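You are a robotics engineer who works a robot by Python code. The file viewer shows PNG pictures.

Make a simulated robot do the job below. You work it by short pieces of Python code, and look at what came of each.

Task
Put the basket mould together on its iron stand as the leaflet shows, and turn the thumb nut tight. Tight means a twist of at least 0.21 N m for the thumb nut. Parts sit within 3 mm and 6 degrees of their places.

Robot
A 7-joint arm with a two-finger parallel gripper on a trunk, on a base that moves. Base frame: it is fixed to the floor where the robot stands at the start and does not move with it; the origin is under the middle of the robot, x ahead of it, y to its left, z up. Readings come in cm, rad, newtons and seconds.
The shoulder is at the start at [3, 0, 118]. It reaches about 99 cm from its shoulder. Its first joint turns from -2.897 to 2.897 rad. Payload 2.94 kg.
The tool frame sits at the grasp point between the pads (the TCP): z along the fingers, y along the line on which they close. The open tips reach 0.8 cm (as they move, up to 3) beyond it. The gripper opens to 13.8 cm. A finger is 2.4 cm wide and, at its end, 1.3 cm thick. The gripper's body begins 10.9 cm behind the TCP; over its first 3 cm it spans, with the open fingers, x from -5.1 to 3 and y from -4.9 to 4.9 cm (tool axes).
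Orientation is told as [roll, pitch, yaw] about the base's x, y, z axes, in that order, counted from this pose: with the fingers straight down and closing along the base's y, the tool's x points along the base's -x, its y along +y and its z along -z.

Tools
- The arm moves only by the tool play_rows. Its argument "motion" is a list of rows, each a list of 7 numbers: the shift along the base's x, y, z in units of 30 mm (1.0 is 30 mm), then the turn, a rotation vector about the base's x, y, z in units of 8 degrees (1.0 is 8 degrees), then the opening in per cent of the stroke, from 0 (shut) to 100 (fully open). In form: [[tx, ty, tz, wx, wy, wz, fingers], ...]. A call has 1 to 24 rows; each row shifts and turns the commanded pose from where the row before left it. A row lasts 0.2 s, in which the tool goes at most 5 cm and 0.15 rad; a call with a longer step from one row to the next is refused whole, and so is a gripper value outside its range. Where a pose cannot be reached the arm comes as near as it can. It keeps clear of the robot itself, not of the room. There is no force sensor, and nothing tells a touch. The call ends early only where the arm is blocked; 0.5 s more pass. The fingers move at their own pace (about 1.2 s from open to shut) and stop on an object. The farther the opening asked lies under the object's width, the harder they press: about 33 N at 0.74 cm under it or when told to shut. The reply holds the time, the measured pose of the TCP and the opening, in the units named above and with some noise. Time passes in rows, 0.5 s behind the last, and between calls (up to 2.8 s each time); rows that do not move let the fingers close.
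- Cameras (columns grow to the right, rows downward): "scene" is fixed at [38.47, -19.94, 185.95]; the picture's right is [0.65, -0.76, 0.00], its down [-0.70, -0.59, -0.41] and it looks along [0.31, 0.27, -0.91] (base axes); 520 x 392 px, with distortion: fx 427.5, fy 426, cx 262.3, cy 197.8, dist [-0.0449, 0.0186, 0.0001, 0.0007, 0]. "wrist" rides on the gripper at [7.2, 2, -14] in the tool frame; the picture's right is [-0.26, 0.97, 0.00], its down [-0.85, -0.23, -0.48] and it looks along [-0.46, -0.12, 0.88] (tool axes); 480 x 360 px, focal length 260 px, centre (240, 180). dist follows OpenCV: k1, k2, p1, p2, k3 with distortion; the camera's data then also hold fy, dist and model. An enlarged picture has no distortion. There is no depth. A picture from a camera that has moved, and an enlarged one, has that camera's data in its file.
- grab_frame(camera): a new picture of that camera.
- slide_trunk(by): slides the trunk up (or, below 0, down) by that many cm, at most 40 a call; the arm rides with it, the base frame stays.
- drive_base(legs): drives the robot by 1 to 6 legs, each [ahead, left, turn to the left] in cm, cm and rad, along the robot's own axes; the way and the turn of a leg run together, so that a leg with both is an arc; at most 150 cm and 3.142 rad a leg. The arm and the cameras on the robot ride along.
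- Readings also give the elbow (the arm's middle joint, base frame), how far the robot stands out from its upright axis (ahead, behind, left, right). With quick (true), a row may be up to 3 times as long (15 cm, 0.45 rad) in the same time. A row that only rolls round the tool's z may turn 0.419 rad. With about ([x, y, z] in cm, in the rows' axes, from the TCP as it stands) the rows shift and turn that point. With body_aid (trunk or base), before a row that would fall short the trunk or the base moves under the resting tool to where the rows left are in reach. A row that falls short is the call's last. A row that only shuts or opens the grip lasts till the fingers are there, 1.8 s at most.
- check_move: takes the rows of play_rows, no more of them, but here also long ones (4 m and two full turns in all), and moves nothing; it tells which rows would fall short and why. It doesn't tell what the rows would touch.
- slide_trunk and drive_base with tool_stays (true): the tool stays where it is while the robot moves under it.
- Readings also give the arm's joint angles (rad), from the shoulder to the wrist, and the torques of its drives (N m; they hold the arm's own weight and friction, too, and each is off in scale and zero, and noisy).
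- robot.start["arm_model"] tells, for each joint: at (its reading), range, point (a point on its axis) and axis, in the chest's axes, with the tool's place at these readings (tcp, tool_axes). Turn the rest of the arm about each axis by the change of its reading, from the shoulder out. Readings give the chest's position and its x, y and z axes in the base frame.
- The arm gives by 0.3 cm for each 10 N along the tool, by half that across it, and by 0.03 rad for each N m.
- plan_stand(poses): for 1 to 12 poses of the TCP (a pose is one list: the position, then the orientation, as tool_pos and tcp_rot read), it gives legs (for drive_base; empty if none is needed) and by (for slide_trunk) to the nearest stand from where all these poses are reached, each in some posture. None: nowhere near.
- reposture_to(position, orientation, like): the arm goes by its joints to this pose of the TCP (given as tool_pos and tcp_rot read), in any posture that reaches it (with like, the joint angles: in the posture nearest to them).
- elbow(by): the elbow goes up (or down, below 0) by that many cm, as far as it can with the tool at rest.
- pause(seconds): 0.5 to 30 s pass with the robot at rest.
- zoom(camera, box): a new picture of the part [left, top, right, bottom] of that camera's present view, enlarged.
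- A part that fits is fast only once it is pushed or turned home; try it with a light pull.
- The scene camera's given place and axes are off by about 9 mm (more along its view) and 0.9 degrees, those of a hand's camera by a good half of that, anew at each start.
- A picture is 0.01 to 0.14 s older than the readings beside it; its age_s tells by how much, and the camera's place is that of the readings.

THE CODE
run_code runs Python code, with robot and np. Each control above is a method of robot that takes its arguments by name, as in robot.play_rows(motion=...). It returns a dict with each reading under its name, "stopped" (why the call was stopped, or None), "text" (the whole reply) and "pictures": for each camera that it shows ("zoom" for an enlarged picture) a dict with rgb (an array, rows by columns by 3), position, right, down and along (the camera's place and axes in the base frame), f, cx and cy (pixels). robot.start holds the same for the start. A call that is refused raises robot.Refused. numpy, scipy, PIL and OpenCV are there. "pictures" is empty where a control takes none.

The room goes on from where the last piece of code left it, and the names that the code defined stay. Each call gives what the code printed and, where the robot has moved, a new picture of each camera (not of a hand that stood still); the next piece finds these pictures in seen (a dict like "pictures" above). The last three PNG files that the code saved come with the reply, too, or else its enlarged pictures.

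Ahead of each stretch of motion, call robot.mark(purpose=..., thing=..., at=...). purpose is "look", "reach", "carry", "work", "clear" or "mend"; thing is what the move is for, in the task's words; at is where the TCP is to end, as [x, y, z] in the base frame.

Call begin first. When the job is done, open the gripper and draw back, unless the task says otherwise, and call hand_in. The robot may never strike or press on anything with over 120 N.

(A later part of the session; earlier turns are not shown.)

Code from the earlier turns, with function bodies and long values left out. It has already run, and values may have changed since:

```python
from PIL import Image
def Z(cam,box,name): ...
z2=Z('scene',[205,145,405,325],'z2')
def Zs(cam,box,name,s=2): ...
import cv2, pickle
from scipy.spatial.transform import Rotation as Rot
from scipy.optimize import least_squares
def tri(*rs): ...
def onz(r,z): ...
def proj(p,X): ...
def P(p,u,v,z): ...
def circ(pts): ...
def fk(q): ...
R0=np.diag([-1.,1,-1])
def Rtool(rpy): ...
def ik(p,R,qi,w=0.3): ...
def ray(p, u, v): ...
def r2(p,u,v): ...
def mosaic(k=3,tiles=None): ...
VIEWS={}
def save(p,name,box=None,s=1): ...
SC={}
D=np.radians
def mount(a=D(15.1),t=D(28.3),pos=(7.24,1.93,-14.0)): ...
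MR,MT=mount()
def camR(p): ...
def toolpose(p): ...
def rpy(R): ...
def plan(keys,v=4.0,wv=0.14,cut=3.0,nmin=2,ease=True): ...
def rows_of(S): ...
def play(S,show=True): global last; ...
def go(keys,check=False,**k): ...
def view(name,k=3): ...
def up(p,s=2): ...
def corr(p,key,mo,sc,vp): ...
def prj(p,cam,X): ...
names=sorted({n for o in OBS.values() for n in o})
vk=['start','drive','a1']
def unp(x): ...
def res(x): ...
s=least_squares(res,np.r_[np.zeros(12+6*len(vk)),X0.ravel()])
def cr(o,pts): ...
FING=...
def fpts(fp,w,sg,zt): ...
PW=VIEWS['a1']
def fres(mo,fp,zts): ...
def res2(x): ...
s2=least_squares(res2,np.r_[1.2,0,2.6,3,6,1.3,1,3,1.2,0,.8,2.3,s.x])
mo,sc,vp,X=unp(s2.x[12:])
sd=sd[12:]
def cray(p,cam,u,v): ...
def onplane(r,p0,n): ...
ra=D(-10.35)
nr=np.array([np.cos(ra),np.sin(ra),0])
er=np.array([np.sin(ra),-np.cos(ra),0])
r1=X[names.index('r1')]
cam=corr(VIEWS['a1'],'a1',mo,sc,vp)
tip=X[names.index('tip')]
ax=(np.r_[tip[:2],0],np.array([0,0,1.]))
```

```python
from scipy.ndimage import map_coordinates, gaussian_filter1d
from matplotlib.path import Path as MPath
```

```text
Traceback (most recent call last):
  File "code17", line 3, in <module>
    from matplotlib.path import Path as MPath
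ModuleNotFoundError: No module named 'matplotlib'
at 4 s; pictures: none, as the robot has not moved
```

```python
lib=r'''
from scipy.ndimage import map_coordinates, gaussian_filter1d
import itertools
EZ=np.array([0,0,1.])
def Rz(a): c,s=np.cos(a),np.sin(a); return np.array([[c,-s,0],[s,c,0],[0,0,1.]])
def rv(v): return Rot.from_rotvec(v).as_matrix()
# A part gives, in its own frame and for an eye point e (own frame): list of (name, pts, tangents, kind, ok)
def circle(r,z,n,a0=0,a1=2*np.pi):
    a=a0+(np.arange(n)+.5)/n*(a1-a0); u=np.c_[np.cos(a),np.sin(a),0*a]
    return u*r+[0,0,z],np.c_[-u[:,1],u[:,0],0*a],u
def seg(A,B,n,m=0.12):
    A=np.array(A,float);B=np.array(B,float); s=np.linspace(m,1-m,n)[:,None]; d=B-A
    return A+s*d,np.tile(d/(np.linalg.norm(d)+1e-9),(n,1))
def c_top(name,r,z,e,n=48,inner=False,allr=False):
    P,T,U=circle(r,z,n); f=((e-P)*U).sum(1)/np.linalg.norm(e-P,axis=1)
    return (name,P,T,'e',np.ones(n,bool) if allr else ((f>0.02) if inner else (f<-0.02)))
def c_bot(name,r,z,e,n=48):
    P,T,U=circle(r,z,n); f=((e-P)*U).sum(1)/np.linalg.norm(e-P,axis=1)
    return (name,P,T,'e',f>0.08)
def c_sil(name,r,z0,z1,e,n=10):
    d=np.hypot(e[0],e[1]); a=np.arctan2(e[1],e[0]); b=np.arccos(min(r/d,1)); o=[]
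    for s in (1,-1):
        u=r*np.array([np.cos(a+s*b),np.sin(a+s*b)]); P,T=seg(np.r_[u,z0],np.r_[u,z1],n,0.0); o.append((name+str(s),P,T,'e',np.full(n,d>2*r)))
    return o
def incyl(Q,r,z0,z1,g): return (Q[...,0]**2+Q[...,1]**2<(r+g)**2)&(Q[...,2]>z0-g)&(Q[...,2]<z1+g)
def stand_c(p,e):
    o=[c_top('w',p['s_rw'],0,e,64),c_top('i',p['s_ri'],p['s_zi'],e,64)]
    P,T,U=circle(p['s_rg'],0,60); ok=abs(((np.degrees(np.arctan2(U[:,1],U[:,0]))+30)%60)-30)>9; o.append(('g',P,T,'v',ok))
    P,T,U=circle(p['s_rh'],0,36); ok=abs(((np.degrees(np.arctan2(U[:,1],U[:,0]))+30)%60)-30)>19; o.append(('h',P,T,'v',ok))
    for k in range(6):
        R=Rz(k*np.pi/3)
        for s in (1,-1):
            P,T=seg([2.0,s*p['s_sw'],0],[4.65,s*p['s_sw'],0],8); o.append((f's{k}{s}',P@R.T,T@R.T,'e',np.ones(8,bool)))
    o+=c_sil('post',p['s_rp'],1,p['s_zs']-.3,e,14)+c_sil('stud',p['s_rs'],p['s_zp']+.4,p['s_zt']-.3,e,10)+c_sil('spig',p['s_rq'],p['s_zs']+.4,p['s_zp']-.5,e,8)
    o.append(c_top('tip',p['s_rt'],p['s_zt'],e,20,allr=True))
    o.append(c_top('sh',p['s_rp']-.02,p['s_zs'],e,30))
    return o
def stand_in(p,Q,g): return incyl(Q,p['s_rp'],0,p['s_zs'],g)|incyl(Q,p['s_rq'],0,p['s_zp'],g)|incyl(Q,p['s_rs'],0,p['s_zt'],g)|incyl(Q,p['s_rw'],-3,0,min(g,-.02))
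def collar_c(p,e):   # origin: flange top
    o=[]; h=p['c_sw']; r=p['c_r']; b=np.arcsin(h/r)+.06
    for k in range(6):
        R=Rz(k*np.pi/3); a=k*np.pi/3
        P,T,U=circle(r,0,8,a+b,a+np.pi/3-b); f=((e-P)*U).sum(1)/np.linalg.norm(e-P,axis=1); o.append((f'r{k}',P,T,'e',f<-.02))
        o.append((f'rb{k}',P-[0,0,p['c_t']],T,'e',f>.15))
        for s in (1,-1):
            P,T=seg([2.0,s*h,0],[r-.1,s*h,0],6); P=P@R.T; N=R@np.array([0,-s,0]); f=((e-P)@N)/np.linalg.norm(e-P,axis=1)
            o.append((f's{k}{s}',P,T@R.T,'e',f<0.0))
    o.append(c_top('hole',p['c_rh'],p['c_zb'],e,30,inner=True,allr=True))
    o.append(c_top('boss',p['c_rb'],p['c_zb'],e,30,allr=True))
    return o
def collar_in(p,Q,g):
    a=np.arctan2(Q[...,1],Q[...,0]); r=np.hypot(Q[...,0],Q[...,1]); d=abs(r*np.sin((a+np.pi/6)%(np.pi/3)-np.pi/6))
    return ((incyl(Q,p['c_r'],-p['c_t'],0,g)&((d>p['c_sw']-g)|(r<1.9+g)))|incyl(Q,p['c_rb'],0,p['c_zb'],g))&(r>p['c_rh']-g)
def cap_c(p,e):  # origin: disc top
    return [c_top('r',p['k_r'],0,e,60),c_bot('rb',p['k_r'],-p['k_t'],e,60),c_top('hole',p['k_rh'],p['k_zb'],e,24,allr=True),c_top('boss',p['k_rb'],p['k_zb'],e,30,allr=True)]
def cap_in(p,Q,g): return (incyl(Q,p['k_r'],-p['k_t'],0,g)|incyl(Q,p['k_rb'],0,p['k_zb'],g))&(np.hypot(Q[...,0],Q[...,1])>p['k_rh']-g)
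def hoop_c(p,e):  # origin: top
    P,T,U=circle(p['h_ri'],-p['h_t'],64); f=((e-P)*U).sum(1)/np.linalg.norm(e-P,axis=1)
    return [c_top('o',p['h_ro'],0,e,64),c_top('i',p['h_ri'],0,e,64,inner=True),c_bot('ob',p['h_ro'],-p['h_t'],e,64),('ib',P,T,'e',f<-.08)]
def hoop_in(p,Q,g): return incyl(Q,p['h_ro'],-p['h_t'],0,g)&(np.hypot(Q[...,0],Q[...,1])>p['h_ri']-g)
RIB0=np.array([(0,0),(1.15,0),(1.36,-.38),(1.36,-1.38),(1.98,-1.38),(3.12,-2.36),(4.0,-3.8),(4.0,-4.65),(4.9,-4.68),(5.83,-6.54),(6.03,-8.7),(5.25,-11.1),(3.86,-12.75),(2.64,-12.75),(2.64,-13.8),(0,-13.8)])
def ribpoly(p):
    V=RIB0.copy()
    for i in range(1,14): V[i]+=[p[f'b_u{i}'],p[f'b_v{i}']]
    V[1,1]=0; V[14]=[V[13,0],p['b_h']]; V[15]=[0,p['b_h']]; return V
def rib_c(p,e):  # origin: top of the spine; x outward, y across
    V=ribpoly(p); h=p['b_t']/2; o=[]; n=len(V); F=[]
    for i in range(n):
        A,B=V[i],V[(i+1)%n]; d=B-A; N=np.array([-d[1],0,d[0]]); N/=np.linalg.norm(N)
        v=e-np.array([A[0],0,A[1]]); v/=np.linalg.norm(v); fe=N@v; F.append(fe); m=int(np.clip(np.linalg.norm(RIB0[i]-RIB0[(i+1)%n])*2.5,3,20))
        for s in (1,-1):
            P,T=seg([A[0],s*h,A[1]],[B[0],s*h,B[1]],m,.2 if m<6 else .08); ff=s*(e[1]-s*h)
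            o.append((f'e{i}{s}',P,T,'e',np.full(m,(ff>0)!=(fe>0))))
    for i in range(n):
        P,T=seg([V[i,0],-h,V[i,1]],[V[i,0],h,V[i,1]],3,.25); o.append((f'v{i}',P,T,'e',np.full(3,(F[i]>0)!=(F[i-1]>0) and i not in (3,7,13))))
    return o
_rm={}
def rib_in(p,Q,g):
    if 'd' not in _rm:
        im=np.zeros((800,450),np.uint8); V=ribpoly(p); cv2.fillPoly(im,[np.round(np.c_[(V[:,0]+1)*50,(1-V[:,1])*50]).astype(np.int32)],1)
        _rm['d']=(cv2.distanceTransform(1-im,cv2.DIST_L2,5)-cv2.distanceTransform(im,cv2.DIST_L2,5))/50
    i=np.clip(((1-Q[...,2])*50).round().astype(int),0,799); j=np.clip(((Q[...,0]+1)*50).round().astype(int),0,449)
    return (_rm['d'][i,j]<g)&(abs(Q[...,1])<p['b_t']/2+g)
def nut_c(p,e):  # origin: top
    o=[]; n=10; a=np.arange(n+1)*2*np.pi/n; V=p['n_r']*np.c_[np.cos(a),np.sin(a),0*a]
    for i in range(n):
        P,T=seg(V[i],V[i+1],4,.2); N=(V[i]+V[i+1]); N/=np.linalg.norm(N); f=N@(e-V[i])/np.linalg.norm(e-V[i])
        o.append((f't{i}',P,T,'e',np.full(4,f<0))); o.append((f'b{i}',P-[0,0,p['n_t']],T,'e',np.full(4,f>.1)))
    o.append(c_top('hole',p['n_rh'],0,e,20,allr=True)); return o
def nut_in(p,Q,g): return incyl(Q,p['n_r']*.95,-p['n_t'],0,g)&(np.hypot(Q[...,0],Q[...,1])>p['n_rh']-g)
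def board_c(p,e):  # origin: near-left corner of the top, x along the left edge
    L,W=p['d_l'],p['d_w']; o=[]
    for i,(A,B) in enumerate([((0,0,0),(L,0,0)),((L,0,0),(L,-W,0)),((L,-W,0),(0,-W,0)),((0,-W,0),(0,0,0))]):
        P,T=seg(A,B,40,.02); N=np.cross(EZ,T[0]); f=((e-P)@N)/np.linalg.norm(e-P,axis=1); o.append((f'e{i}',P,T,'e',f<-.0))
    return o
def board_in(p,Q,g): return np.zeros(Q.shape[:-1],bool)
KIND=dict(stand=(stand_c,stand_in,'s_'),collar=(collar_c,collar_in,'c_'),cap=(cap_c,cap_in,'k_'),hoop=(hoop_c,hoop_in,'h_'),rib=(rib_c,rib_in,'b_'),nut=(nut_c,nut_in,'n_'),board=(board_c,board_in,'d_'))
PAR={}; PRI={}
def addp(n,v,s,mean=None): PAR[n]=float(v); PRI[n]=(float(v if mean is None else mean),s)
INST={}
def addinst(name,kind,pos,yaw,tilt=1e-5,frame='w',sp=1.0,sy=.1,rx=0,ry=0):
    INST[name]=(kind,frame)
    for k,v in zip('xyz',pos): addp(f'{name}.{k}',v,sp)
    addp(name+'.a',yaw,sy); addp(name+'.rx',rx,tilt); addp(name+'.ry',ry,tilt)
def ipose(p,name): return np.array([p[name+'.x'],p[name+'.y'],p[name+'.z']]),Rz(p[name+'.a'])@rv([p[name+'.rx'],p[name+'.ry'],0])
def v6(p,k): return np.array([p[f'{k}.{i}'] for i in range(6)])
def vtool(p,V):
    t,R=V['tool']; d=v6(p,'T'+V['key']); return t+d[:3],rv(d[3:])@R
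def vcam(p,V):
    if V['cam']=='scene':
        d=v6(p,'sc'); return np.array(V['pic']['position'])+d[:3],rv(d[3:])@camR(V['pic'])
    t,R=vtool(p,V); mo=v6(p,'mo'); return t+R@(MT+mo[:3]),R@rv(mo[3:])@MR
def wpose(p,V,name):
    t,R=ipose(p,name)
    if INST[name][1]=='t':   # held: frame is the tool with z turned up (tool @ R0)
        tt,Rt=vtool(p,V); Rt=Rt@R0; return tt+Rt@t,Rt@R
    return t,R
def tipz(w): return float(np.interp(w,TIPW,TIPZ))
def fmask(p,V):
    pic=V['pic']; m=np.zeros(pic['rgb'].shape[:2],np.uint8)
    if 'tool' not in V: return m
    cam=vcam(p,V); t,R=vtool(p,V); w=V['w']; zt=tipz(w); B=[]
    for s in (1,-1):
        B.append([(x,s*(w/2+y),z) for x in (-1.35,1.35) for y,z in ((-.0,zt+.1),(1.5,zt+.1),(2.7,zt-3.5),(0,zt-8),(3.2,zt-9))])
        B.append([(x,s*y,z) for x in (-1.5,1.5) for y,z in ((w/2,zt-7.6),(w/2+3.2,zt-8),(4.9,-11.5),(.5,-11.5))])
    B.append([(x,y,z) for x in (-5.1,3.1) for y in (-5,5) for z in ((-10.8,-12) if V['cam']=='wrist' else (-10.8,-40))])
    for b in B:
        Q=np.array(b)@R.T+t; Y=(Q-cam[0])@cam[1]; Q=Q[Y[:,2]>.3]
        if len(Q)>2: cv2.fillConvexPoly(m,cv2.convexHull(np.clip(prj(pic,cam,Q),-2e4,2e4).astype(np.int32)),1)
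    for poly in V.get('mask',[]): cv2.fillPoly(m,[np.array(poly,np.int32)],1)
    return m
FV={}
def addview(name,pic,cam,parts,key=None,tool=None,w=None,sp=.06,sr=.002,occ=()):
    V=dict(pic=pic,cam=cam,parts=list(parts),key=key or name,occ=list(occ))
    if cam=='wrist': V['tool']=tool or toolpose(pic)
    elif tool is not None: V['tool']=tool
    if 'tool' in V:
        V['w']=w if w is not None else pic['rd']['gripper_width']
        if 'T'+V['key']+'.0' not in PAR:
            for i in range(6): addp(f"T{V['key']}.{i}",0,sp if i<3 else sr)
    V['img']=cv2.GaussianBlur(np.log(pic['rgb'].astype(np.float32)+25),(0,0),.7); FV[name]=V; return V
def icurves(p,V,name,cam=None):
    cam=cam or vcam(p,V); t,R=wpose(p,V,name); C=KIND[INST[name][0]][0](p,(cam[0]-t)@R)
    return C,np.concatenate([c[1] for c in C])@R.T+t,R
def match(vn,R=6,p=None):
    p=p or PAR; V=FV[vn]; cam=vcam(p,V); pic=V['pic']; H,W=pic['rgb'].shape[:2]; fm=cv2.dilate(fmask(p,V),np.ones((5,5),np.uint8)); V['M']={}
    for name in V['parts']:
        C,P,Rw=icurves(p,V,name,cam); T=np.concatenate([c[2] for c in C])@Rw.T
        ok=np.concatenate([c[4] for c in C]); kind=np.concatenate([[c[3]=='v']*len(c[1]) for c in C]); cid=np.concatenate([[i]*len(c[1]) for i,c in enumerate(C)])
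        for sk in V.get('skip',{}).get(name,()): ok&=~np.concatenate([[c[0].startswith(sk)]*len(c[1]) for c in C])
        uv=prj(pic,cam,P); ok&=(((P-cam[0])@cam[1])[:,2]>1)&(uv[:,0]>10)&(uv[:,0]<W-10)&(uv[:,1]>10)&(uv[:,1]<H-10)
        idx=np.where(ok)[0]; idx=idx[fm[uv[idx,1].astype(int),uv[idx,0].astype(int)]==0]
        if len(idx)==0: continue
        d=cam[0]-P[idx]; d/=np.linalg.norm(d,axis=1)[:,None]; Q=P[idx,None]+d[:,None]*np.arange(.2,22,.12)[None,:,None]; hid=np.zeros(len(idx),bool)
        for o in V['parts']+V['occ']:
            t,Ro=wpose(p,V,o); Qo=(Q-t)@Ro
            if o==name: hid|=KIND[INST[o][0]][1](p,Qo,-.03).any(1)
            else: hid|=KIND[INST[o][0]][1](p,Qo[:,2:],.1).any(1)|KIND[INST[o][0]][1](p,Qo[:,:2],0).any(1)
        idx=idx[~hid]
        if len(idx)==0: continue
        tt=prj(pic,cam,P[idx]+.01*T[idx])-uv[idx]; tt/=np.linalg.norm(tt,axis=1)[:,None]+1e-12; nn=np.c_[-tt[:,1],tt[:,0]]
        ss=np.arange(-R-3,R+3.01,.25); G=uv[idx,None,None]+nn[:,None,None]*ss[None,:,None,None]+tt[:,None,None]*np.array([-1.5,0,1.5])[None,None,:,None]-.5
        pr=np.stack([map_coordinates(V['img'][...,c],[G[...,1],G[...,0]],order=1,mode='nearest').mean(2) for c in range(3)],-1)
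        g=np.linalg.norm(gaussian_filter1d(pr,2.5,axis=1,order=1),axis=2)*4
        val=gaussian_filter1d(pr.mean(2),4,axis=1,order=2)*16*2.5
        sc_=np.where(kind[idx,None],val,g); pk=np.zeros_like(sc_,bool); pk[:,1:-1]=(sc_[:,1:-1]>=sc_[:,:-2])&(sc_[:,1:-1]>sc_[:,2:]); pk&=abs(ss)<=R
        w=np.where(pk,sc_*np.exp(-.5*(ss/(R*.7))**2),-1); j=np.clip(w.argmax(1),1,len(ss)-2); ar=np.arange(len(idx))
        a,b,c=sc_[ar,j-1],sc_[ar,j],sc_[ar,j+1]; off=ss[j]+.25*np.clip(.5*(a-c)/(a-2*b+c-1e-12),-1,1)
        good=(w.max(1)>0)&(b>.045)
        cnt=np.bincount(cid[idx][good],minlength=len(C)); wt=np.sqrt(np.minimum(1,5/np.maximum(cnt[cid[idx]],1)))*np.clip(b/.15,.3,1)
        if good.any(): V['M'][name]=(idx[good],(uv[idx]+nn*off[:,None])[good],nn[good],wt[good])
def vres(p,V,name,raw=False):
    idx,q,nn,wt=V['M'][name]; cam=vcam(p,V); C,P,_=icurves(p,V,name,cam)
    r=((prj(V['pic'],cam,P[idx])-q)*nn).sum(1); return r if raw else r*wt/V.get('sig',.7)
EXTRA={}
def deps(V,name):
    pre=[name+'.',KIND[INST[name][0]][2],'mo.' if V['cam']=='wrist' else 'sc.']
    if V['cam']=='wrist' or INST[name][1]=='t': pre.append('T'+V['key']+'.')
    return tuple(pre)
def solve(views,free=None,it=3,extra=True):
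    blocks=[(FV[v],n) for v in views for n in FV[v]['M']]; ex=list(EXTRA.values()) if extra is True else [EXTRA[k] for k in (extra or [])]
    used=set(sum([deps(V,n) for V,n in blocks],())+sum([tuple(e[1]) for e in ex],()))
    N=[k for k in PAR if k.startswith(tuple(used)) and PRI[k][1]>2e-5 and (free is None or k.startswith(tuple(free)))]; ix={k:i for i,k in enumerate(N)}
    for _ in range(it):
        H=np.diag([1/PRI[k][1]**2 for k in N]); g=np.array([(PAR[k]-PRI[k][0])/PRI[k][1]**2 for k in N])
        for f,dp,rob in [((lambda p,V=V,n=n:vres(p,V,n)),deps(V,n),(V,n)) for V,n in blocks]+[(e[0],tuple(e[1]),None) for e in ex]:
            ks=[k for k in N if k.startswith(dp)]
            if not ks: continue
            r=f(PAR); J=np.zeros((len(r),len(ks)))
            for j,k in enumerate(ks):
                o=PAR[k]; PAR[k]=o+1e-5; J[:,j]=(f(PAR)-r)/1e-5; PAR[k]=o
            w=1/(1+(vres(PAR,*rob,raw=True)/ROB[0])**2) if rob else np.ones(len(r))
            ii=[ix[k] for k in ks]; H[np.ix_(ii,ii)]+=J.T@(J*w[:,None]); g[ii]+=J.T@(r*w)
        dx=-np.linalg.solve(H,g)
        for k,d in zip(N,dx): PAR[k]+=d
    SD.update(dict(zip(N,np.sqrt(np.diag(np.linalg.inv(H))))))
SD={}; ROB=[1.0]
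def fit(views,Rs=(8,5,3,2.5),free=None,extra=True,it=2):
    for R in Rs:
        ROB[0]=max(.8,R/3)
        for v in views: match(v,R)
        solve(views,free,it,extra)
    for v in views: print(v,{n:(len(FV[v]['M'][n][0]),round(float(np.median(abs(vres(PAR,FV[v],n,True)))),2)) for n in FV[v]['M']})
def show(*pre):
    for q in pre: print(q,' '.join(f"{k[len(q):]}={(np.degrees(v) if k.endswith(('.a','.rx','.ry','.3','.4','.5')) else v):.3f}({(np.degrees(SD.get(k,0)) if k.endswith(('.a','.rx','.ry','.3','.4','.5')) else SD.get(k,0)):.2f})" for k,v in PAR.items() if k.startswith(q) and PRI[k][1]>2e-5))
def draw(vn,name='z1',box=None,s=1,allp=False):
    V=FV[vn]; cam=vcam(PAR,V); im=V['pic']['rgb']; box=box or (0,0,im.shape[1],im.shape[0])
    im=np.ascontiguousarray(cv2.resize(im[box[1]:box[3],box[0]:box[2]],None,fx=s,fy=s,interpolation=cv2.INTER_CUBIC))
    for n in V['parts']:
        C,P,_=icurves(PAR,V,n,cam)
        if allp: P=P[np.concatenate([c[4] for c in C])]
        elif n in V.get('M',{}): P=P[V['M'][n][0]]
        else: continue
        for u in (prj(V['pic'],cam,P)-box[:2])*s-.5:
            if abs(u).max()<1e4: cv2.circle(im,(int(u[0]*16),int(u[1]*16)),20,(0,255,255),-1,cv2.LINE_AA,4)
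    Image.fromarray(im).save(name+'.png')
'''
open('lib.py','w').write(lib); exec(lib)
TIPW=[0,4,9,13.8]; TIPZ=[3,3,2.6,.85]
for i in range(6): addp(f'mo.{i}',mo[i],.4 if i<3 else D(.4),0); addp(f'sc.{i}',sc[i],(.7,.7,1.2)[i] if i<3 else D(.6),0)
for k,v in dict(s_rw=6.15,s_ri=7.45,s_zi=-1.2,s_rg=4.78,s_rh=1.9,s_sw=.46,s_rp=1.28,s_zs=9.9,s_rs=.4,s_zp=13.3,s_zt=16.85,s_rq=.8,s_rt=.3,
  c_sw=.47,c_r=3.46,c_t=1.0,c_rh=.89,c_zb=1.3,c_rb=1.39,k_r=4.2,k_t=1.6,k_rh=.5,k_zb=1.1,k_rb=1.38,h_ro=6.55,h_ri=6.2,h_t=1.0,b_h=-13.8,n_r=1.45,n_t=1.1,n_rh=.42,d_l=35.2,d_w=46.5).items(): addp(k,v,.5)
addp('b_t',.79,.05)
for i in range(1,14): addp(f'b_u{i}',0,.15); addp(f'b_v{i}',0,.2)
G=lambda n:X[names.index(n)]
addinst('stand','stand',[61.68,-7.62,83.08],D(-10.5))
addinst('collar','collar',G('col')-[0,0,1.3],D(32)); addinst('cap','cap',G('cap')-[0,0,1.1],0,sy=1e-5); addinst('hoop','hoop',[73.3,-25.7,81.2],0,sy=1e-5)
addinst('board','board',G('bnl'),D(-10.35))
for k in range(1,7): addinst(f'rib{k}','rib',G(f'r{k}')-.6*er,D(-100.35),tilt=D(.15))
RIBS=[f'rib{k}' for k in range(1,7)]; ALL=['stand','collar','cap','hoop','board']+RIBS
for n in ('start','drive','a1'):
    addview(n,VIEWS[n],'wrist',ALL)
    for i in range(6): PAR[f'T{n}.{i}']=vp[n][i]
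for n,p in SC.items(): addview('S'+n,p,'scene',ALL)
addview('Sall',z2 if False else robot.start['pictures']['scene'],'scene',[]); del FV['Sall']
for v in FV: match(v,8)
draw('a1','z1',allp=False); draw('drive','z2'); draw('Sstand','z3',s=2)
```

```text
at 4 s; pictures: z1.png, z2.png, z3.png
```

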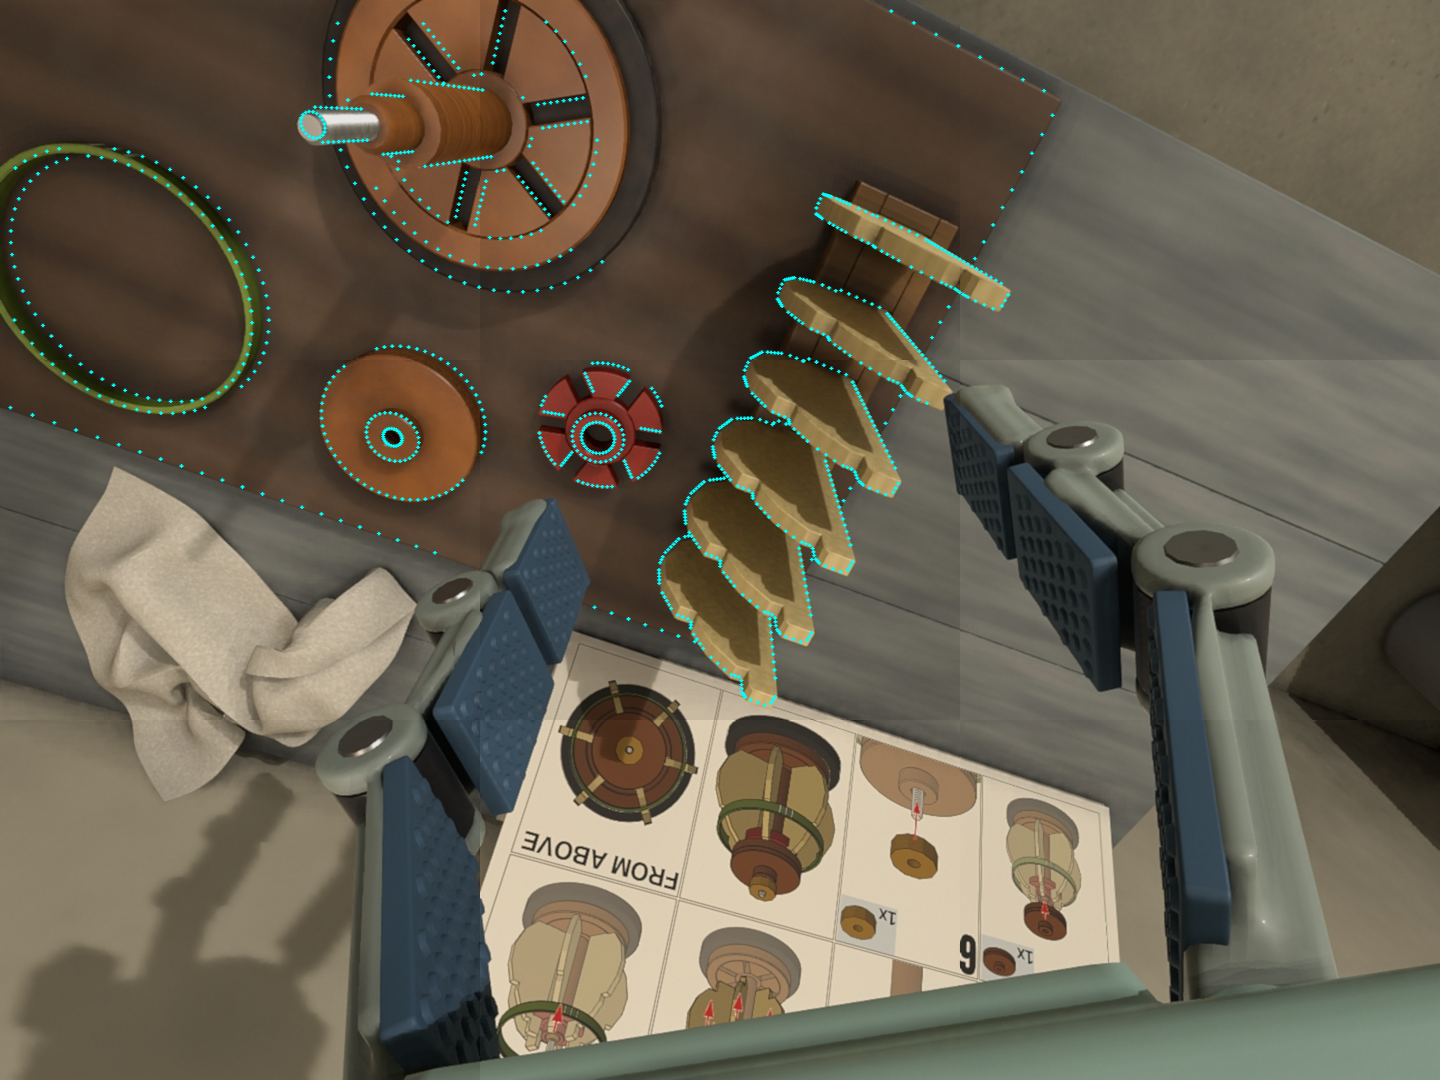

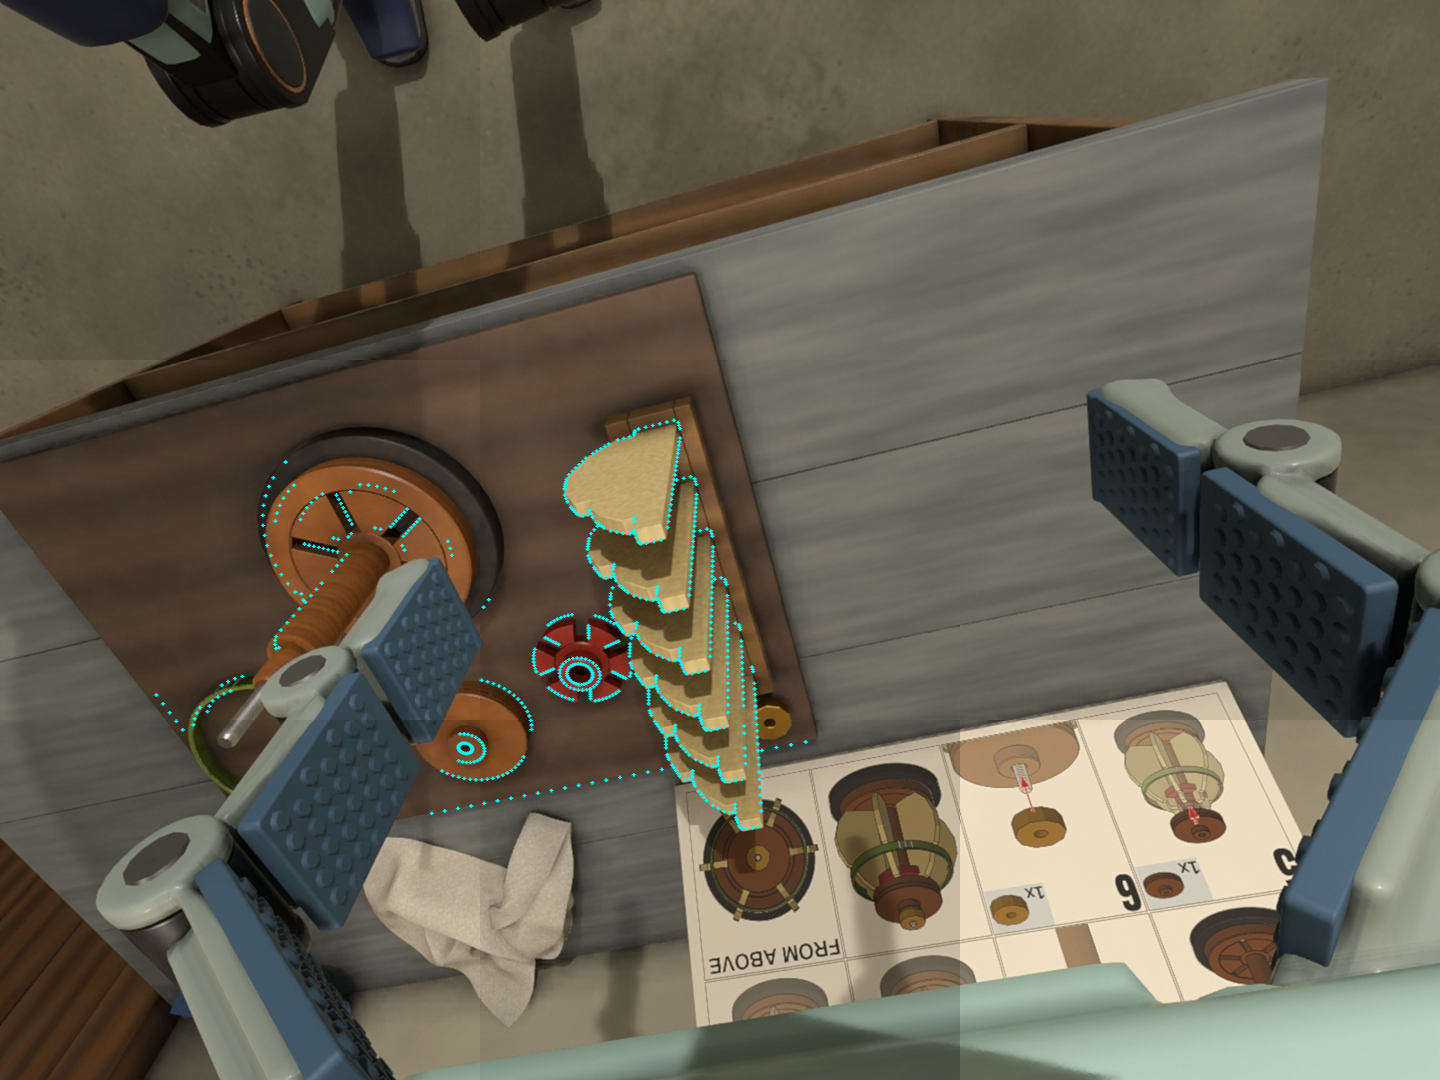

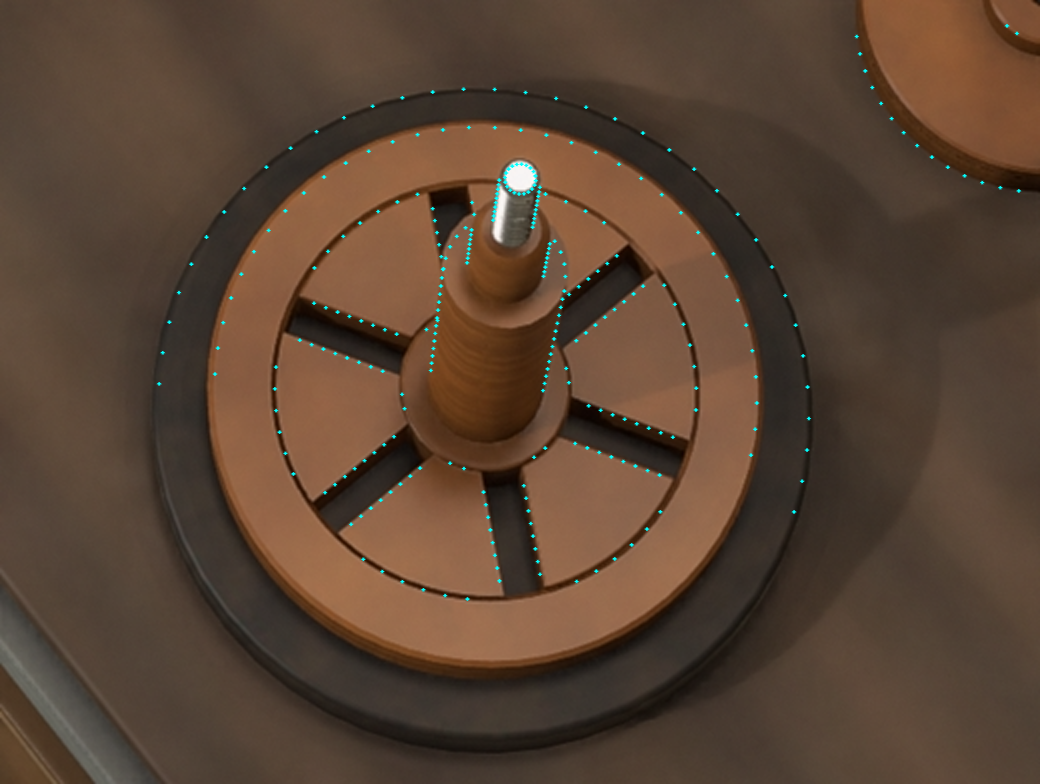

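```python
for k,v in dict(f_x0=1.2,f_x1=1.2,f_x2=1.17,f_x3=1.17,f_y0=.1,f_y1=.2,f_y2=.3,f_y3=.3,f_l1=3.45,f_l2=4.08,f_l3=7.5,f_px=1.33,f_py=1.5,f_pz=3.84).items(): addp(k,v,.3)
addp('f_z13.8',.85,.12,.8); addp('f_z9.0',2.6,.5)
def fres3(p):
    mo=v6(p,'mo'); cam=(MT+mo[:3],rv(mo[3:])@MR); o=[]
    for w,sg,uv in FING:
        zt=p[f'f_z{w}']; Q=[]
        for g,l in enumerate([0,p['f_l1'],p['f_l2'],p['f_l3']]):
            Q+=[[s*p[f'f_x{g}'],sg*(w/2+p[f'f_y{g}']),zt-l] for s in (1,-1)]
        Q.append([p['f_px'],sg*(w/2+p['f_py']),zt-p['f_pz']])
        o.append((prj(PW,cam,np.array(Q))-np.array(uv)).ravel()/1.3)
    return np.concatenate(o)
EXTRA['fing']=(fres3,['f_','mo.'])
EXTRA['flat']=(lambda p:np.array([p['collar.z']-p['c_t']-p['board.z'],p['cap.z']-p['k_t']-p['board.z'],p['hoop.z']-p['h_t']-p['board.z']]+[p[f'rib{k}.z']-p['rib1.z'] for k in range(2,7)])/.02,['collar.','cap.','hoop.','board.','rib','c_','k_','h_'])
PAR['stand.z']=83.6; PAR['s_zt']=16.3; PAR['s_zs']=9.4; PAR['s_zp']=12.8; PAR['d_w']=47.2; PAR['hoop.y']=-25.9; PAR['s_zi']=-1.7; PAR['s_rw']=6.22
import time; t0=time.time()
fit(list(FV),Rs=(8,6,4,3,2.5,2.5)); print(time.time()-t0)
show('mo.','sc.','Tstart.','Tdrive.','Ta1.','stand.','collar.','cap.','hoop.','board.',*[r+'.' for r in RIBS],'s_','c_','k_','h_','d_','b_t','f_')
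print(fres3(PAR).reshape(4,-1)*1.3)
draw('a1','z1',(0,0,1040,740),1.4); draw('drive','z2',(150,250,850,850),2); draw('Sstand','z3',s=2)
```

```text
start {'stand': (45, 0.16), 'collar': (126, 0.22), 'cap': (98, 0.16), 'board': (33, 0.69), 'rib1': (84, 0.2), 'rib2': (62, 0.2), 'rib3': (62, 0.2), 'rib4': (41, 0.23), 'rib5': (21, 0.27), 'rib6': (11, 0.73)}
drive {'stand': (120, 0.24), 'collar': (137, 0.27), 'cap': (77, 0.17), 'hoop': (16, 0.93), 'board': (45, 0.41), 'rib1': (81, 0.22), 'rib2': (69, 0.3), 'rib3': (69, 0.24), 'rib4': (61, 0.19), 'rib5': (63, 0.25), 'rib6': (64, 0.27)}
a1 {'stand': (252, 0.2), 'collar': (136, 0.25), 'cap': (110, 0.26), 'hoop': (84, 1.03), 'board': (51, 0.16), 'rib1': (81, 0.33), 'rib2': (78, 0.15), 'rib3': (81, 0.1), 'rib4': (71, 0.17), 'rib5': (63, 0.14), 'rib6': (58, 0.13)}
Sstand {'stand': (294, 0.23), 'cap': (15, 0.07)}
Scollar {'stand': (81, 0.2), 'collar': (136, 0.26), 'cap': (109, 0.3), 'board': (9, 0.17), 'rib4': (7, 0.21), 'rib5': (18, 0.32)}
Shoop {'cap': (7, 0.14), 'hoop': (116, 0.44), 'board': (17, 0.26)}
SribA {'collar': (56, 0.4), 'board': (14, 0.13), 'rib1': (81, 0.19), 'rib2': (80, 0.18), 'rib3': (81, 0.15), 'rib4': (69, 0.16), 'rib5': (52, 0.16), 'rib6': (18, 0.23)}
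SribB {'collar': (25, 0.27), 'board': (21, 0.09), 'rib2': (1, 0.31), 'rib3': (41, 0.11), 'rib4': (81, 0.13), 'rib5': (80, 0.2), 'rib6': (74, 0.17)}
50.21524500846863
mo. 0=0.595(0.03) 1=-0.556(0.02) 2=-0.083(0.12) 3=0.243(0.06) 4=-0.306(0.07) 5=0.629(0.05)
sc. 0=-0.042(0.09) 1=-1.216(0.10) 2=0.933(0.19) 3=0.297(0.03) 4=-0.090(0.03) 5=0.168(0.07)
Tstart. 0=0.008(0.05) 1=0.083(0.05) 2=-0.003(0.04) 3=-0.057(0.06) 4=-0.049(0.07) 5=0.047(0.06)
Tdrive. 0=-0.050(0.04) 1=-0.024(0.04) 2=0.059(0.04) 3=-0.073(0.06) 4=0.114(0.07) 5=0.043(0.06)
Ta1. 0=0.032(0.05) 1=-0.048(0.05) 2=-0.073(0.04) 3=-0.073(0.06) 4=-0.076(0.07) 5=0.006(0.06)
stand. x=61.887(0.06) y=-7.689(0.06) z=84.042(0.14) a=-10.231(0.09)
collar. x=75.781(0.07) y=-0.969(0.06) z=81.926(0.14) a=32.723(0.11)
cap. x=77.878(0.08) y=-11.606(0.07) z=82.369(0.14)
hoop. x=73.607(0.09) y=-25.653(0.09) z=81.463(0.15)
board. x=55.621(0.05) y=17.507(0.05) z=80.898(0.14) a=-10.284(0.08)
rib1. x=62.874(0.05) y=12.964(0.04) z=94.932(0.13) a=-100.115(0.12) rx=-0.139(0.06) ry=-0.060(0.07)
rib2. x=66.615(0.06) y=12.285(0.04) z=94.938(0.13) a=-100.172(0.14) rx=-0.019(0.06) ry=-0.066(0.07)
rib3. x=70.362(0.06) y=11.607(0.04) z=94.939(0.13) a=-100.173(0.14) rx=-0.024(0.06) ry=-0.064(0.07)
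rib4. x=74.113(0.07) y=10.925(0.05) z=94.932(0.13) a=-100.238(0.15) rx=-0.006(0.07) ry=-0.064(0.07)
rib5. x=77.860(0.07) y=10.251(0.05) z=94.932(0.13) a=-100.143(0.16) rx=-0.042(0.07) ry=-0.058(0.07)
rib6. x=81.616(0.08) y=9.575(0.05) z=94.929(0.13) a=-100.226(0.21) rx=-0.007(0.08) ry=-0.047(0.08)
s_ rw=6.141(0.02) ri=7.506(0.02) zi=-1.715(0.06) rg=4.729(0.01) rh=1.906(0.01) sw=0.440(0.00) rp=1.298(0.01) zs=9.750(0.04) rs=0.398(0.00) zp=13.300(0.50) zt=15.892(0.04) rq=0.786(0.01) rt=0.303(0.01)
c_ sw=0.472(0.01) r=3.380(0.01) t=1.004(0.02) rh=0.875(0.01) zb=1.068(0.02) rb=1.380(0.01)
k_ r=4.182(0.01) t=1.472(0.04) rh=0.457(0.01) zb=0.944(0.03) rb=1.384(0.01)
h_ ro=6.490(0.02) ri=6.274(0.02) t=0.559(0.06)
d_ l=34.977(0.08) w=46.966(0.10)
b_t =0.771(0.01)
f_ x0=1.204(0.01) x1=1.190(0.01) x2=1.172(0.01) x3=1.175(0.01) y0=0.091(0.02) y1=0.244(0.02) y2=0.247(0.02) y3=0.320(0.02) l1=3.238(0.03) l2=3.931(0.03) l3=7.296(0.04) px=1.333(0.04) py=1.465(0.05) pz=3.667(0.07) z13.8=0.875(0.11) z9.0=2.581(0.11)
[[-0.32  -0.201  0.311 -1.055  0.501 -0.971  0.569 -0.081 -0.135 -0.65   0.403  0.196 -0.133  1.547  0.713 -0.172 -1.137  0.217]
 [ 0.458  1.084  0.343  0.805  1.233 -1.281 -0.169  0.793  0.772  1.001  0.309 -0.666 -0.321 -2.749 -0.523  1.505 -0.473  0.639]
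 [-0.517 -1.3    0.544  0.728 -0.441  2.176  0.571 -0.182 -0.91  -0.037  1.147  1.672 -0.964  2.026  0.663 -0.676  0.329 -0.044]
 [-0.048  0.441  0.173 -0.785 -0.104 -0.267  0.044 -0.093 -0.966  0.231 -0.085 -1.586 -0.845 -1.579  0.381 -0.55  -0.766 -0.306]]
at 4 s; pictures: z1.png, z2.png, z3.png
```

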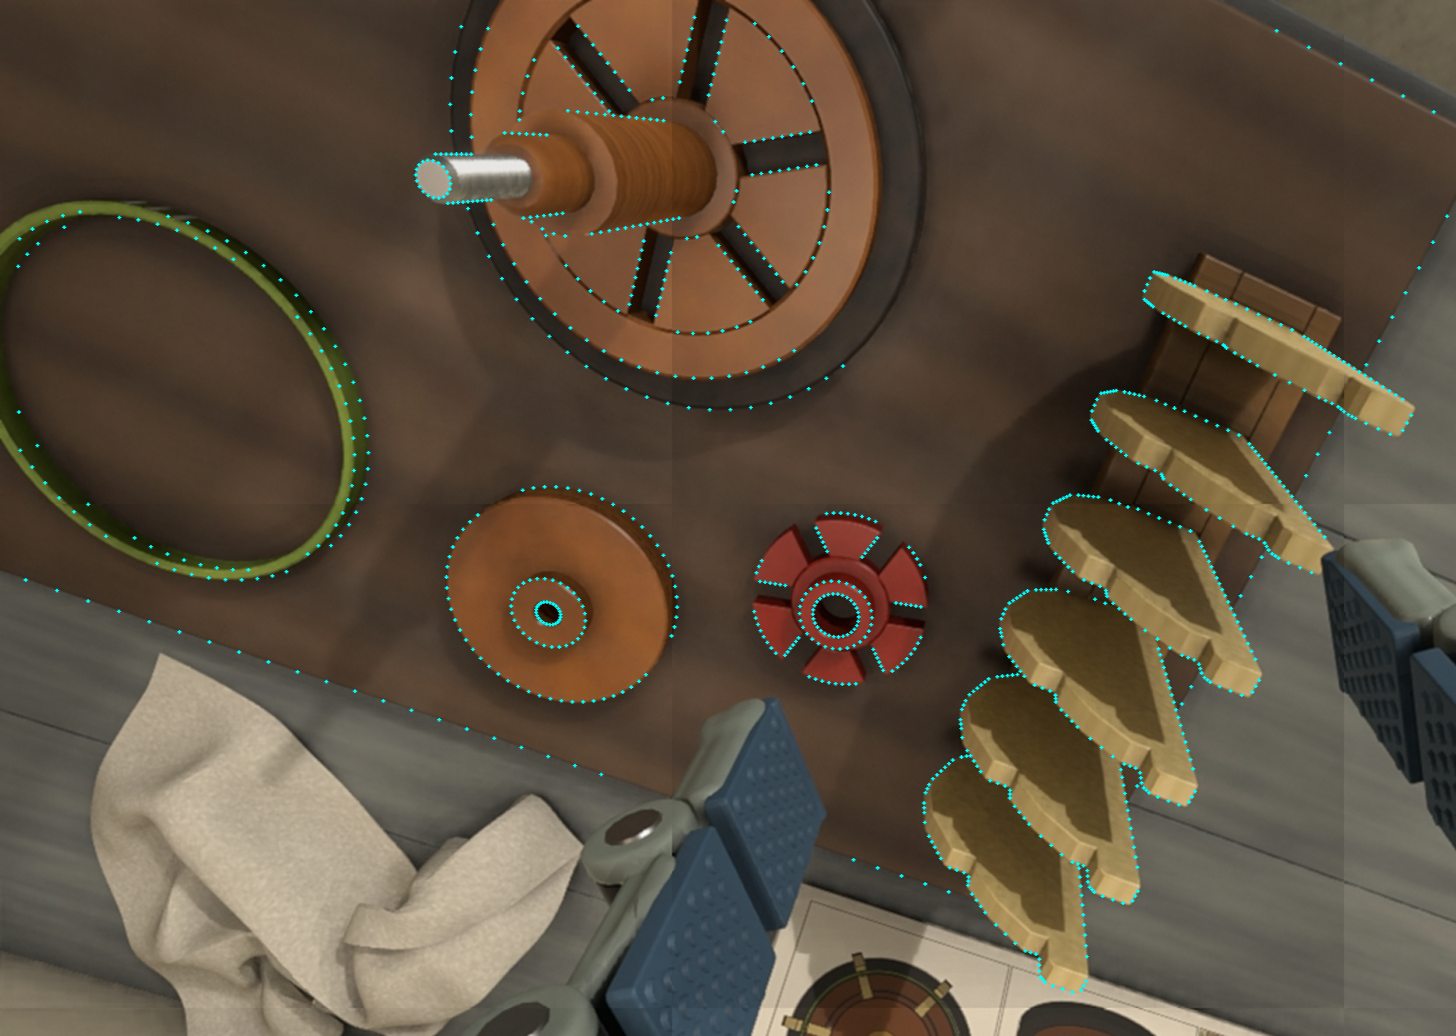

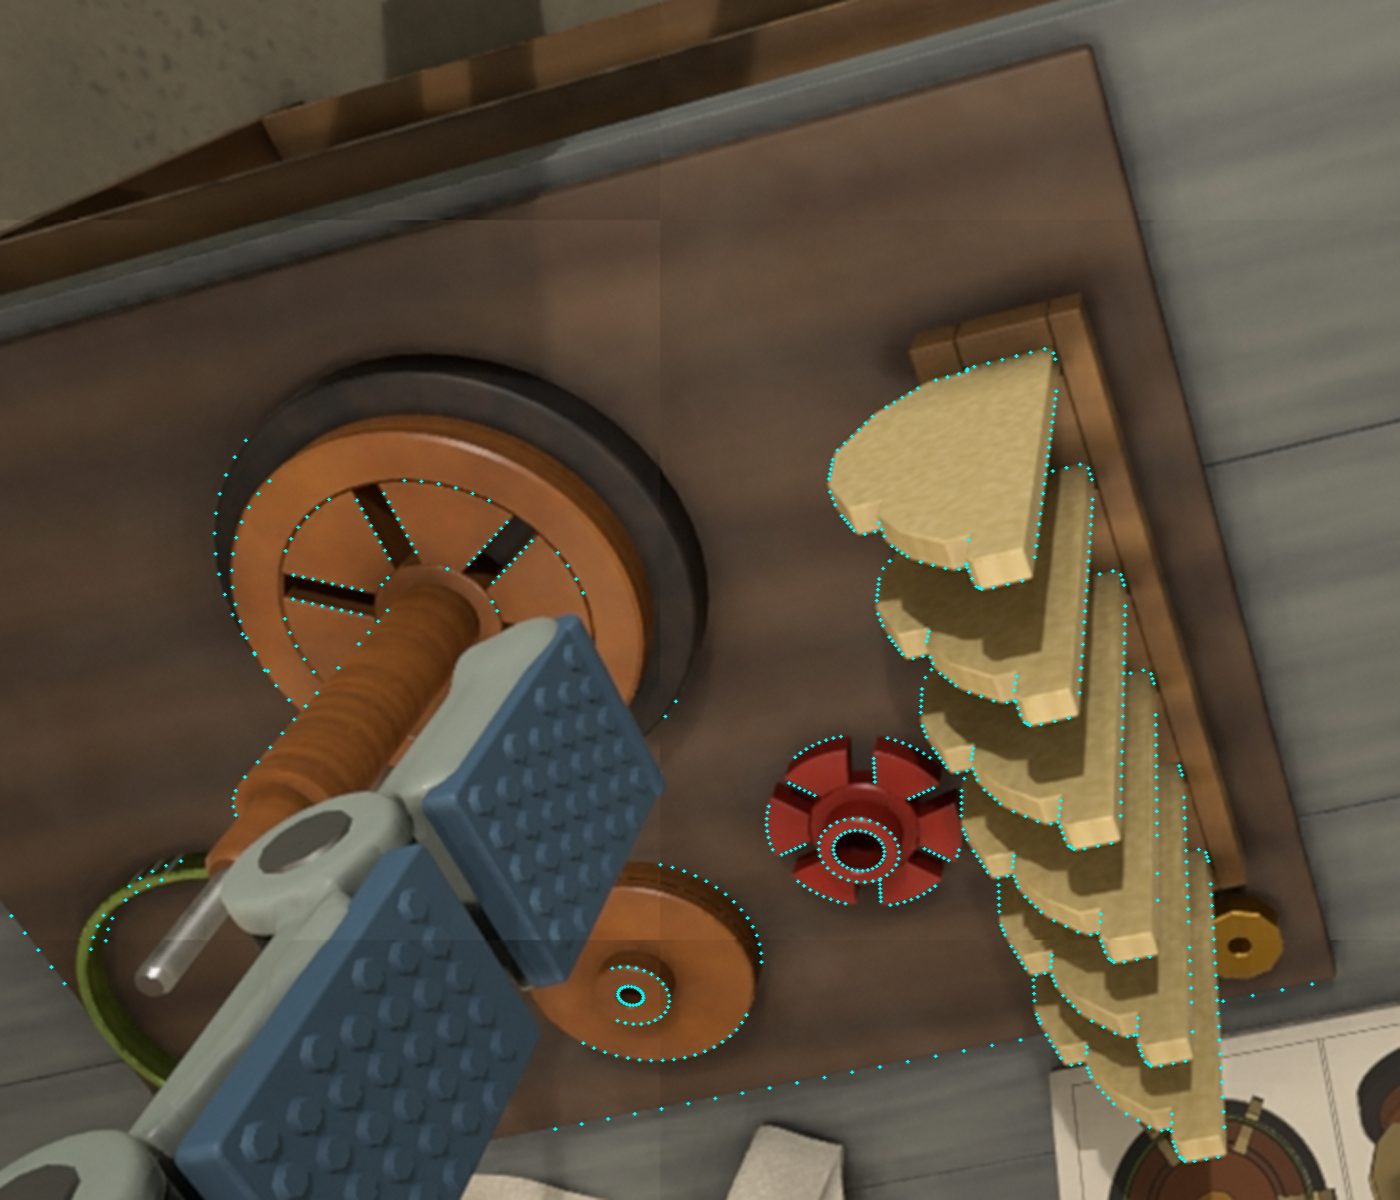

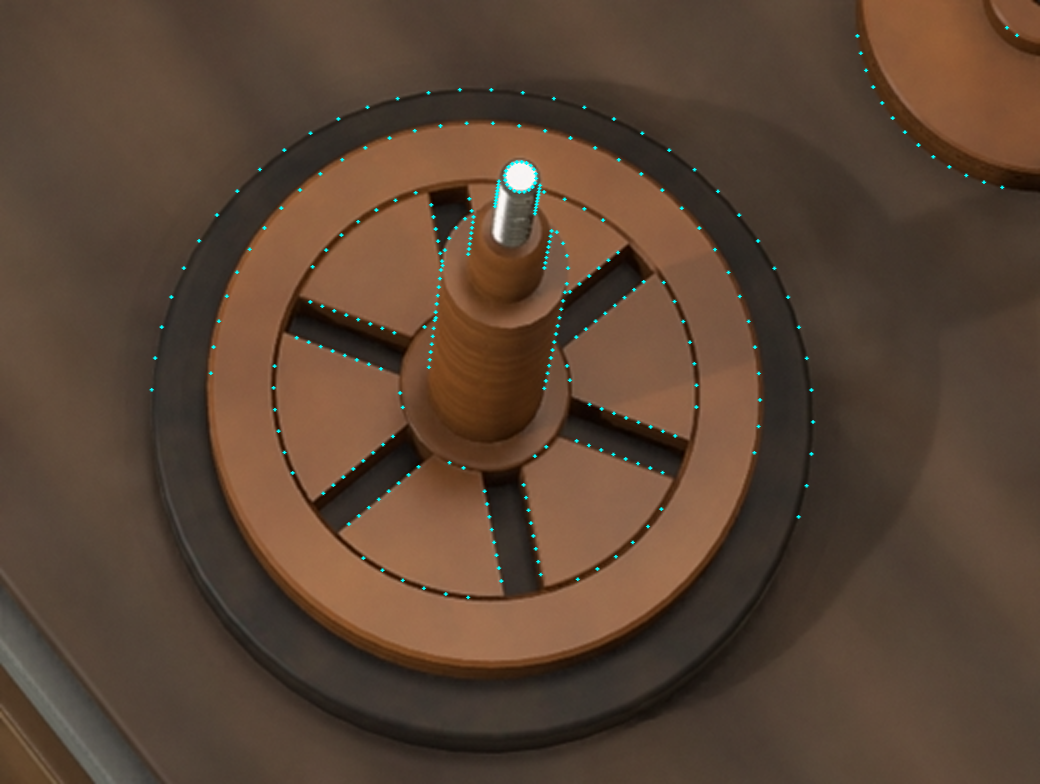

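```python
def tipz(w): return 3.0-(6-np.sqrt(36-(w/2-2.3)**2))
PAR['s_zp']=12.4; PRI['s_zp']=(12.4,1e-5)
c=circ([onz(cray(FV['Shoop']['pic'],vcam(PAR,FV['Shoop']),(u+.5)/2,(v+.5)/2),81.9) for u,v in [(226,370),(500,113),(821,440),(560,705)]]); print(c)
PAR['hoop.x'],PAR['hoop.y']=c[0]; PAR['hoop.z']=81.9; PAR['h_t']=1.0; PAR['h_ri']=c[1]; PAR['h_ro']=c[1]+.33
fit(['a1','drive','Shoop'],Rs=(6,4,3,2.5),free=['hoop.','h_']); show('hoop.','h_')
go([([75.8,-0.97,102],D(56),8.8),([75.8,-0.97,90],D(62.7),8.6)],check=True,cut=5)
v=view('a2'); addview('a2',v,'wrist',ALL); fit(['a2'],Rs=(10,6,3),free=['Ta2.'],extra=False); show('Ta2.'); draw('a2','z1')
```

```text
(array([ 73.379, -25.6  ]), np.float64(6.173), 0.013)
a1 {'stand': (251, 0.2), 'collar': (136, 0.25), 'cap': (110, 0.26), 'hoop': (97, 0.25), 'board': (52, 0.16), 'rib1': (81, 0.33), 'rib2': (78, 0.14), 'rib3': (80, 0.1), 'rib4': (73, 0.17), 'rib5': (64, 0.14), 'rib6': (58, 0.13)}
drive {'stand': (119, 0.24), 'collar': (137, 0.26), 'cap': (77, 0.17), 'hoop': (16, 0.4), 'board': (45, 0.41), 'rib1': (81, 0.22), 'rib2': (68, 0.29), 'rib3': (69, 0.24), 'rib4': (62, 0.19), 'rib5': (62, 0.23), 'rib6': (64, 0.28)}
Shoop {'cap': (7, 0.14), 'hoop': (114, 0.23), 'board': (17, 0.26)}
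hoop. x=73.342(0.01) y=-25.618(0.01) z=82.097(0.04)
h_ ro=6.483(0.01) ri=6.184(0.01) t=1.186(0.04)
t 5.8 rows 8 cmd [75.8  -0.97 90.  ] 62.7 | read [75.73, -1.03, 90.16] [-0.001, 0.003, 1.095] w 8.58 | cam-based [75.665 -1.002 90.079] [-0.043  0.016 62.681] 
   q [0.194, 0.866, 0.515, 1.599, -0.541, 0.824, -0.712] tau [0.64, -12.4, 3.29, -7.66, 0.06, -0.09, -0.02] elbow [49.39, -9.68, 138.95] trunk [-40.0, 5.4]
a2 {'stand': (22, 1.25), 'collar': (132, 0.74), 'cap': (99, 0.61), 'board': (30, 0.77), 'rib1': (8, 0.45), 'rib2': (18, 0.39), 'rib4': (13, 1.16), 'rib5': (42, 0.42), 'rib6': (48, 0.35)}
Ta2. 0=0.066(0.01) 1=-0.054(0.01) 2=0.001(0.01) 3=-0.005(0.04) 4=-0.010(0.03) 5=0.054(0.02)
at 6 s; pictures: scene, wrist, z1.png
```

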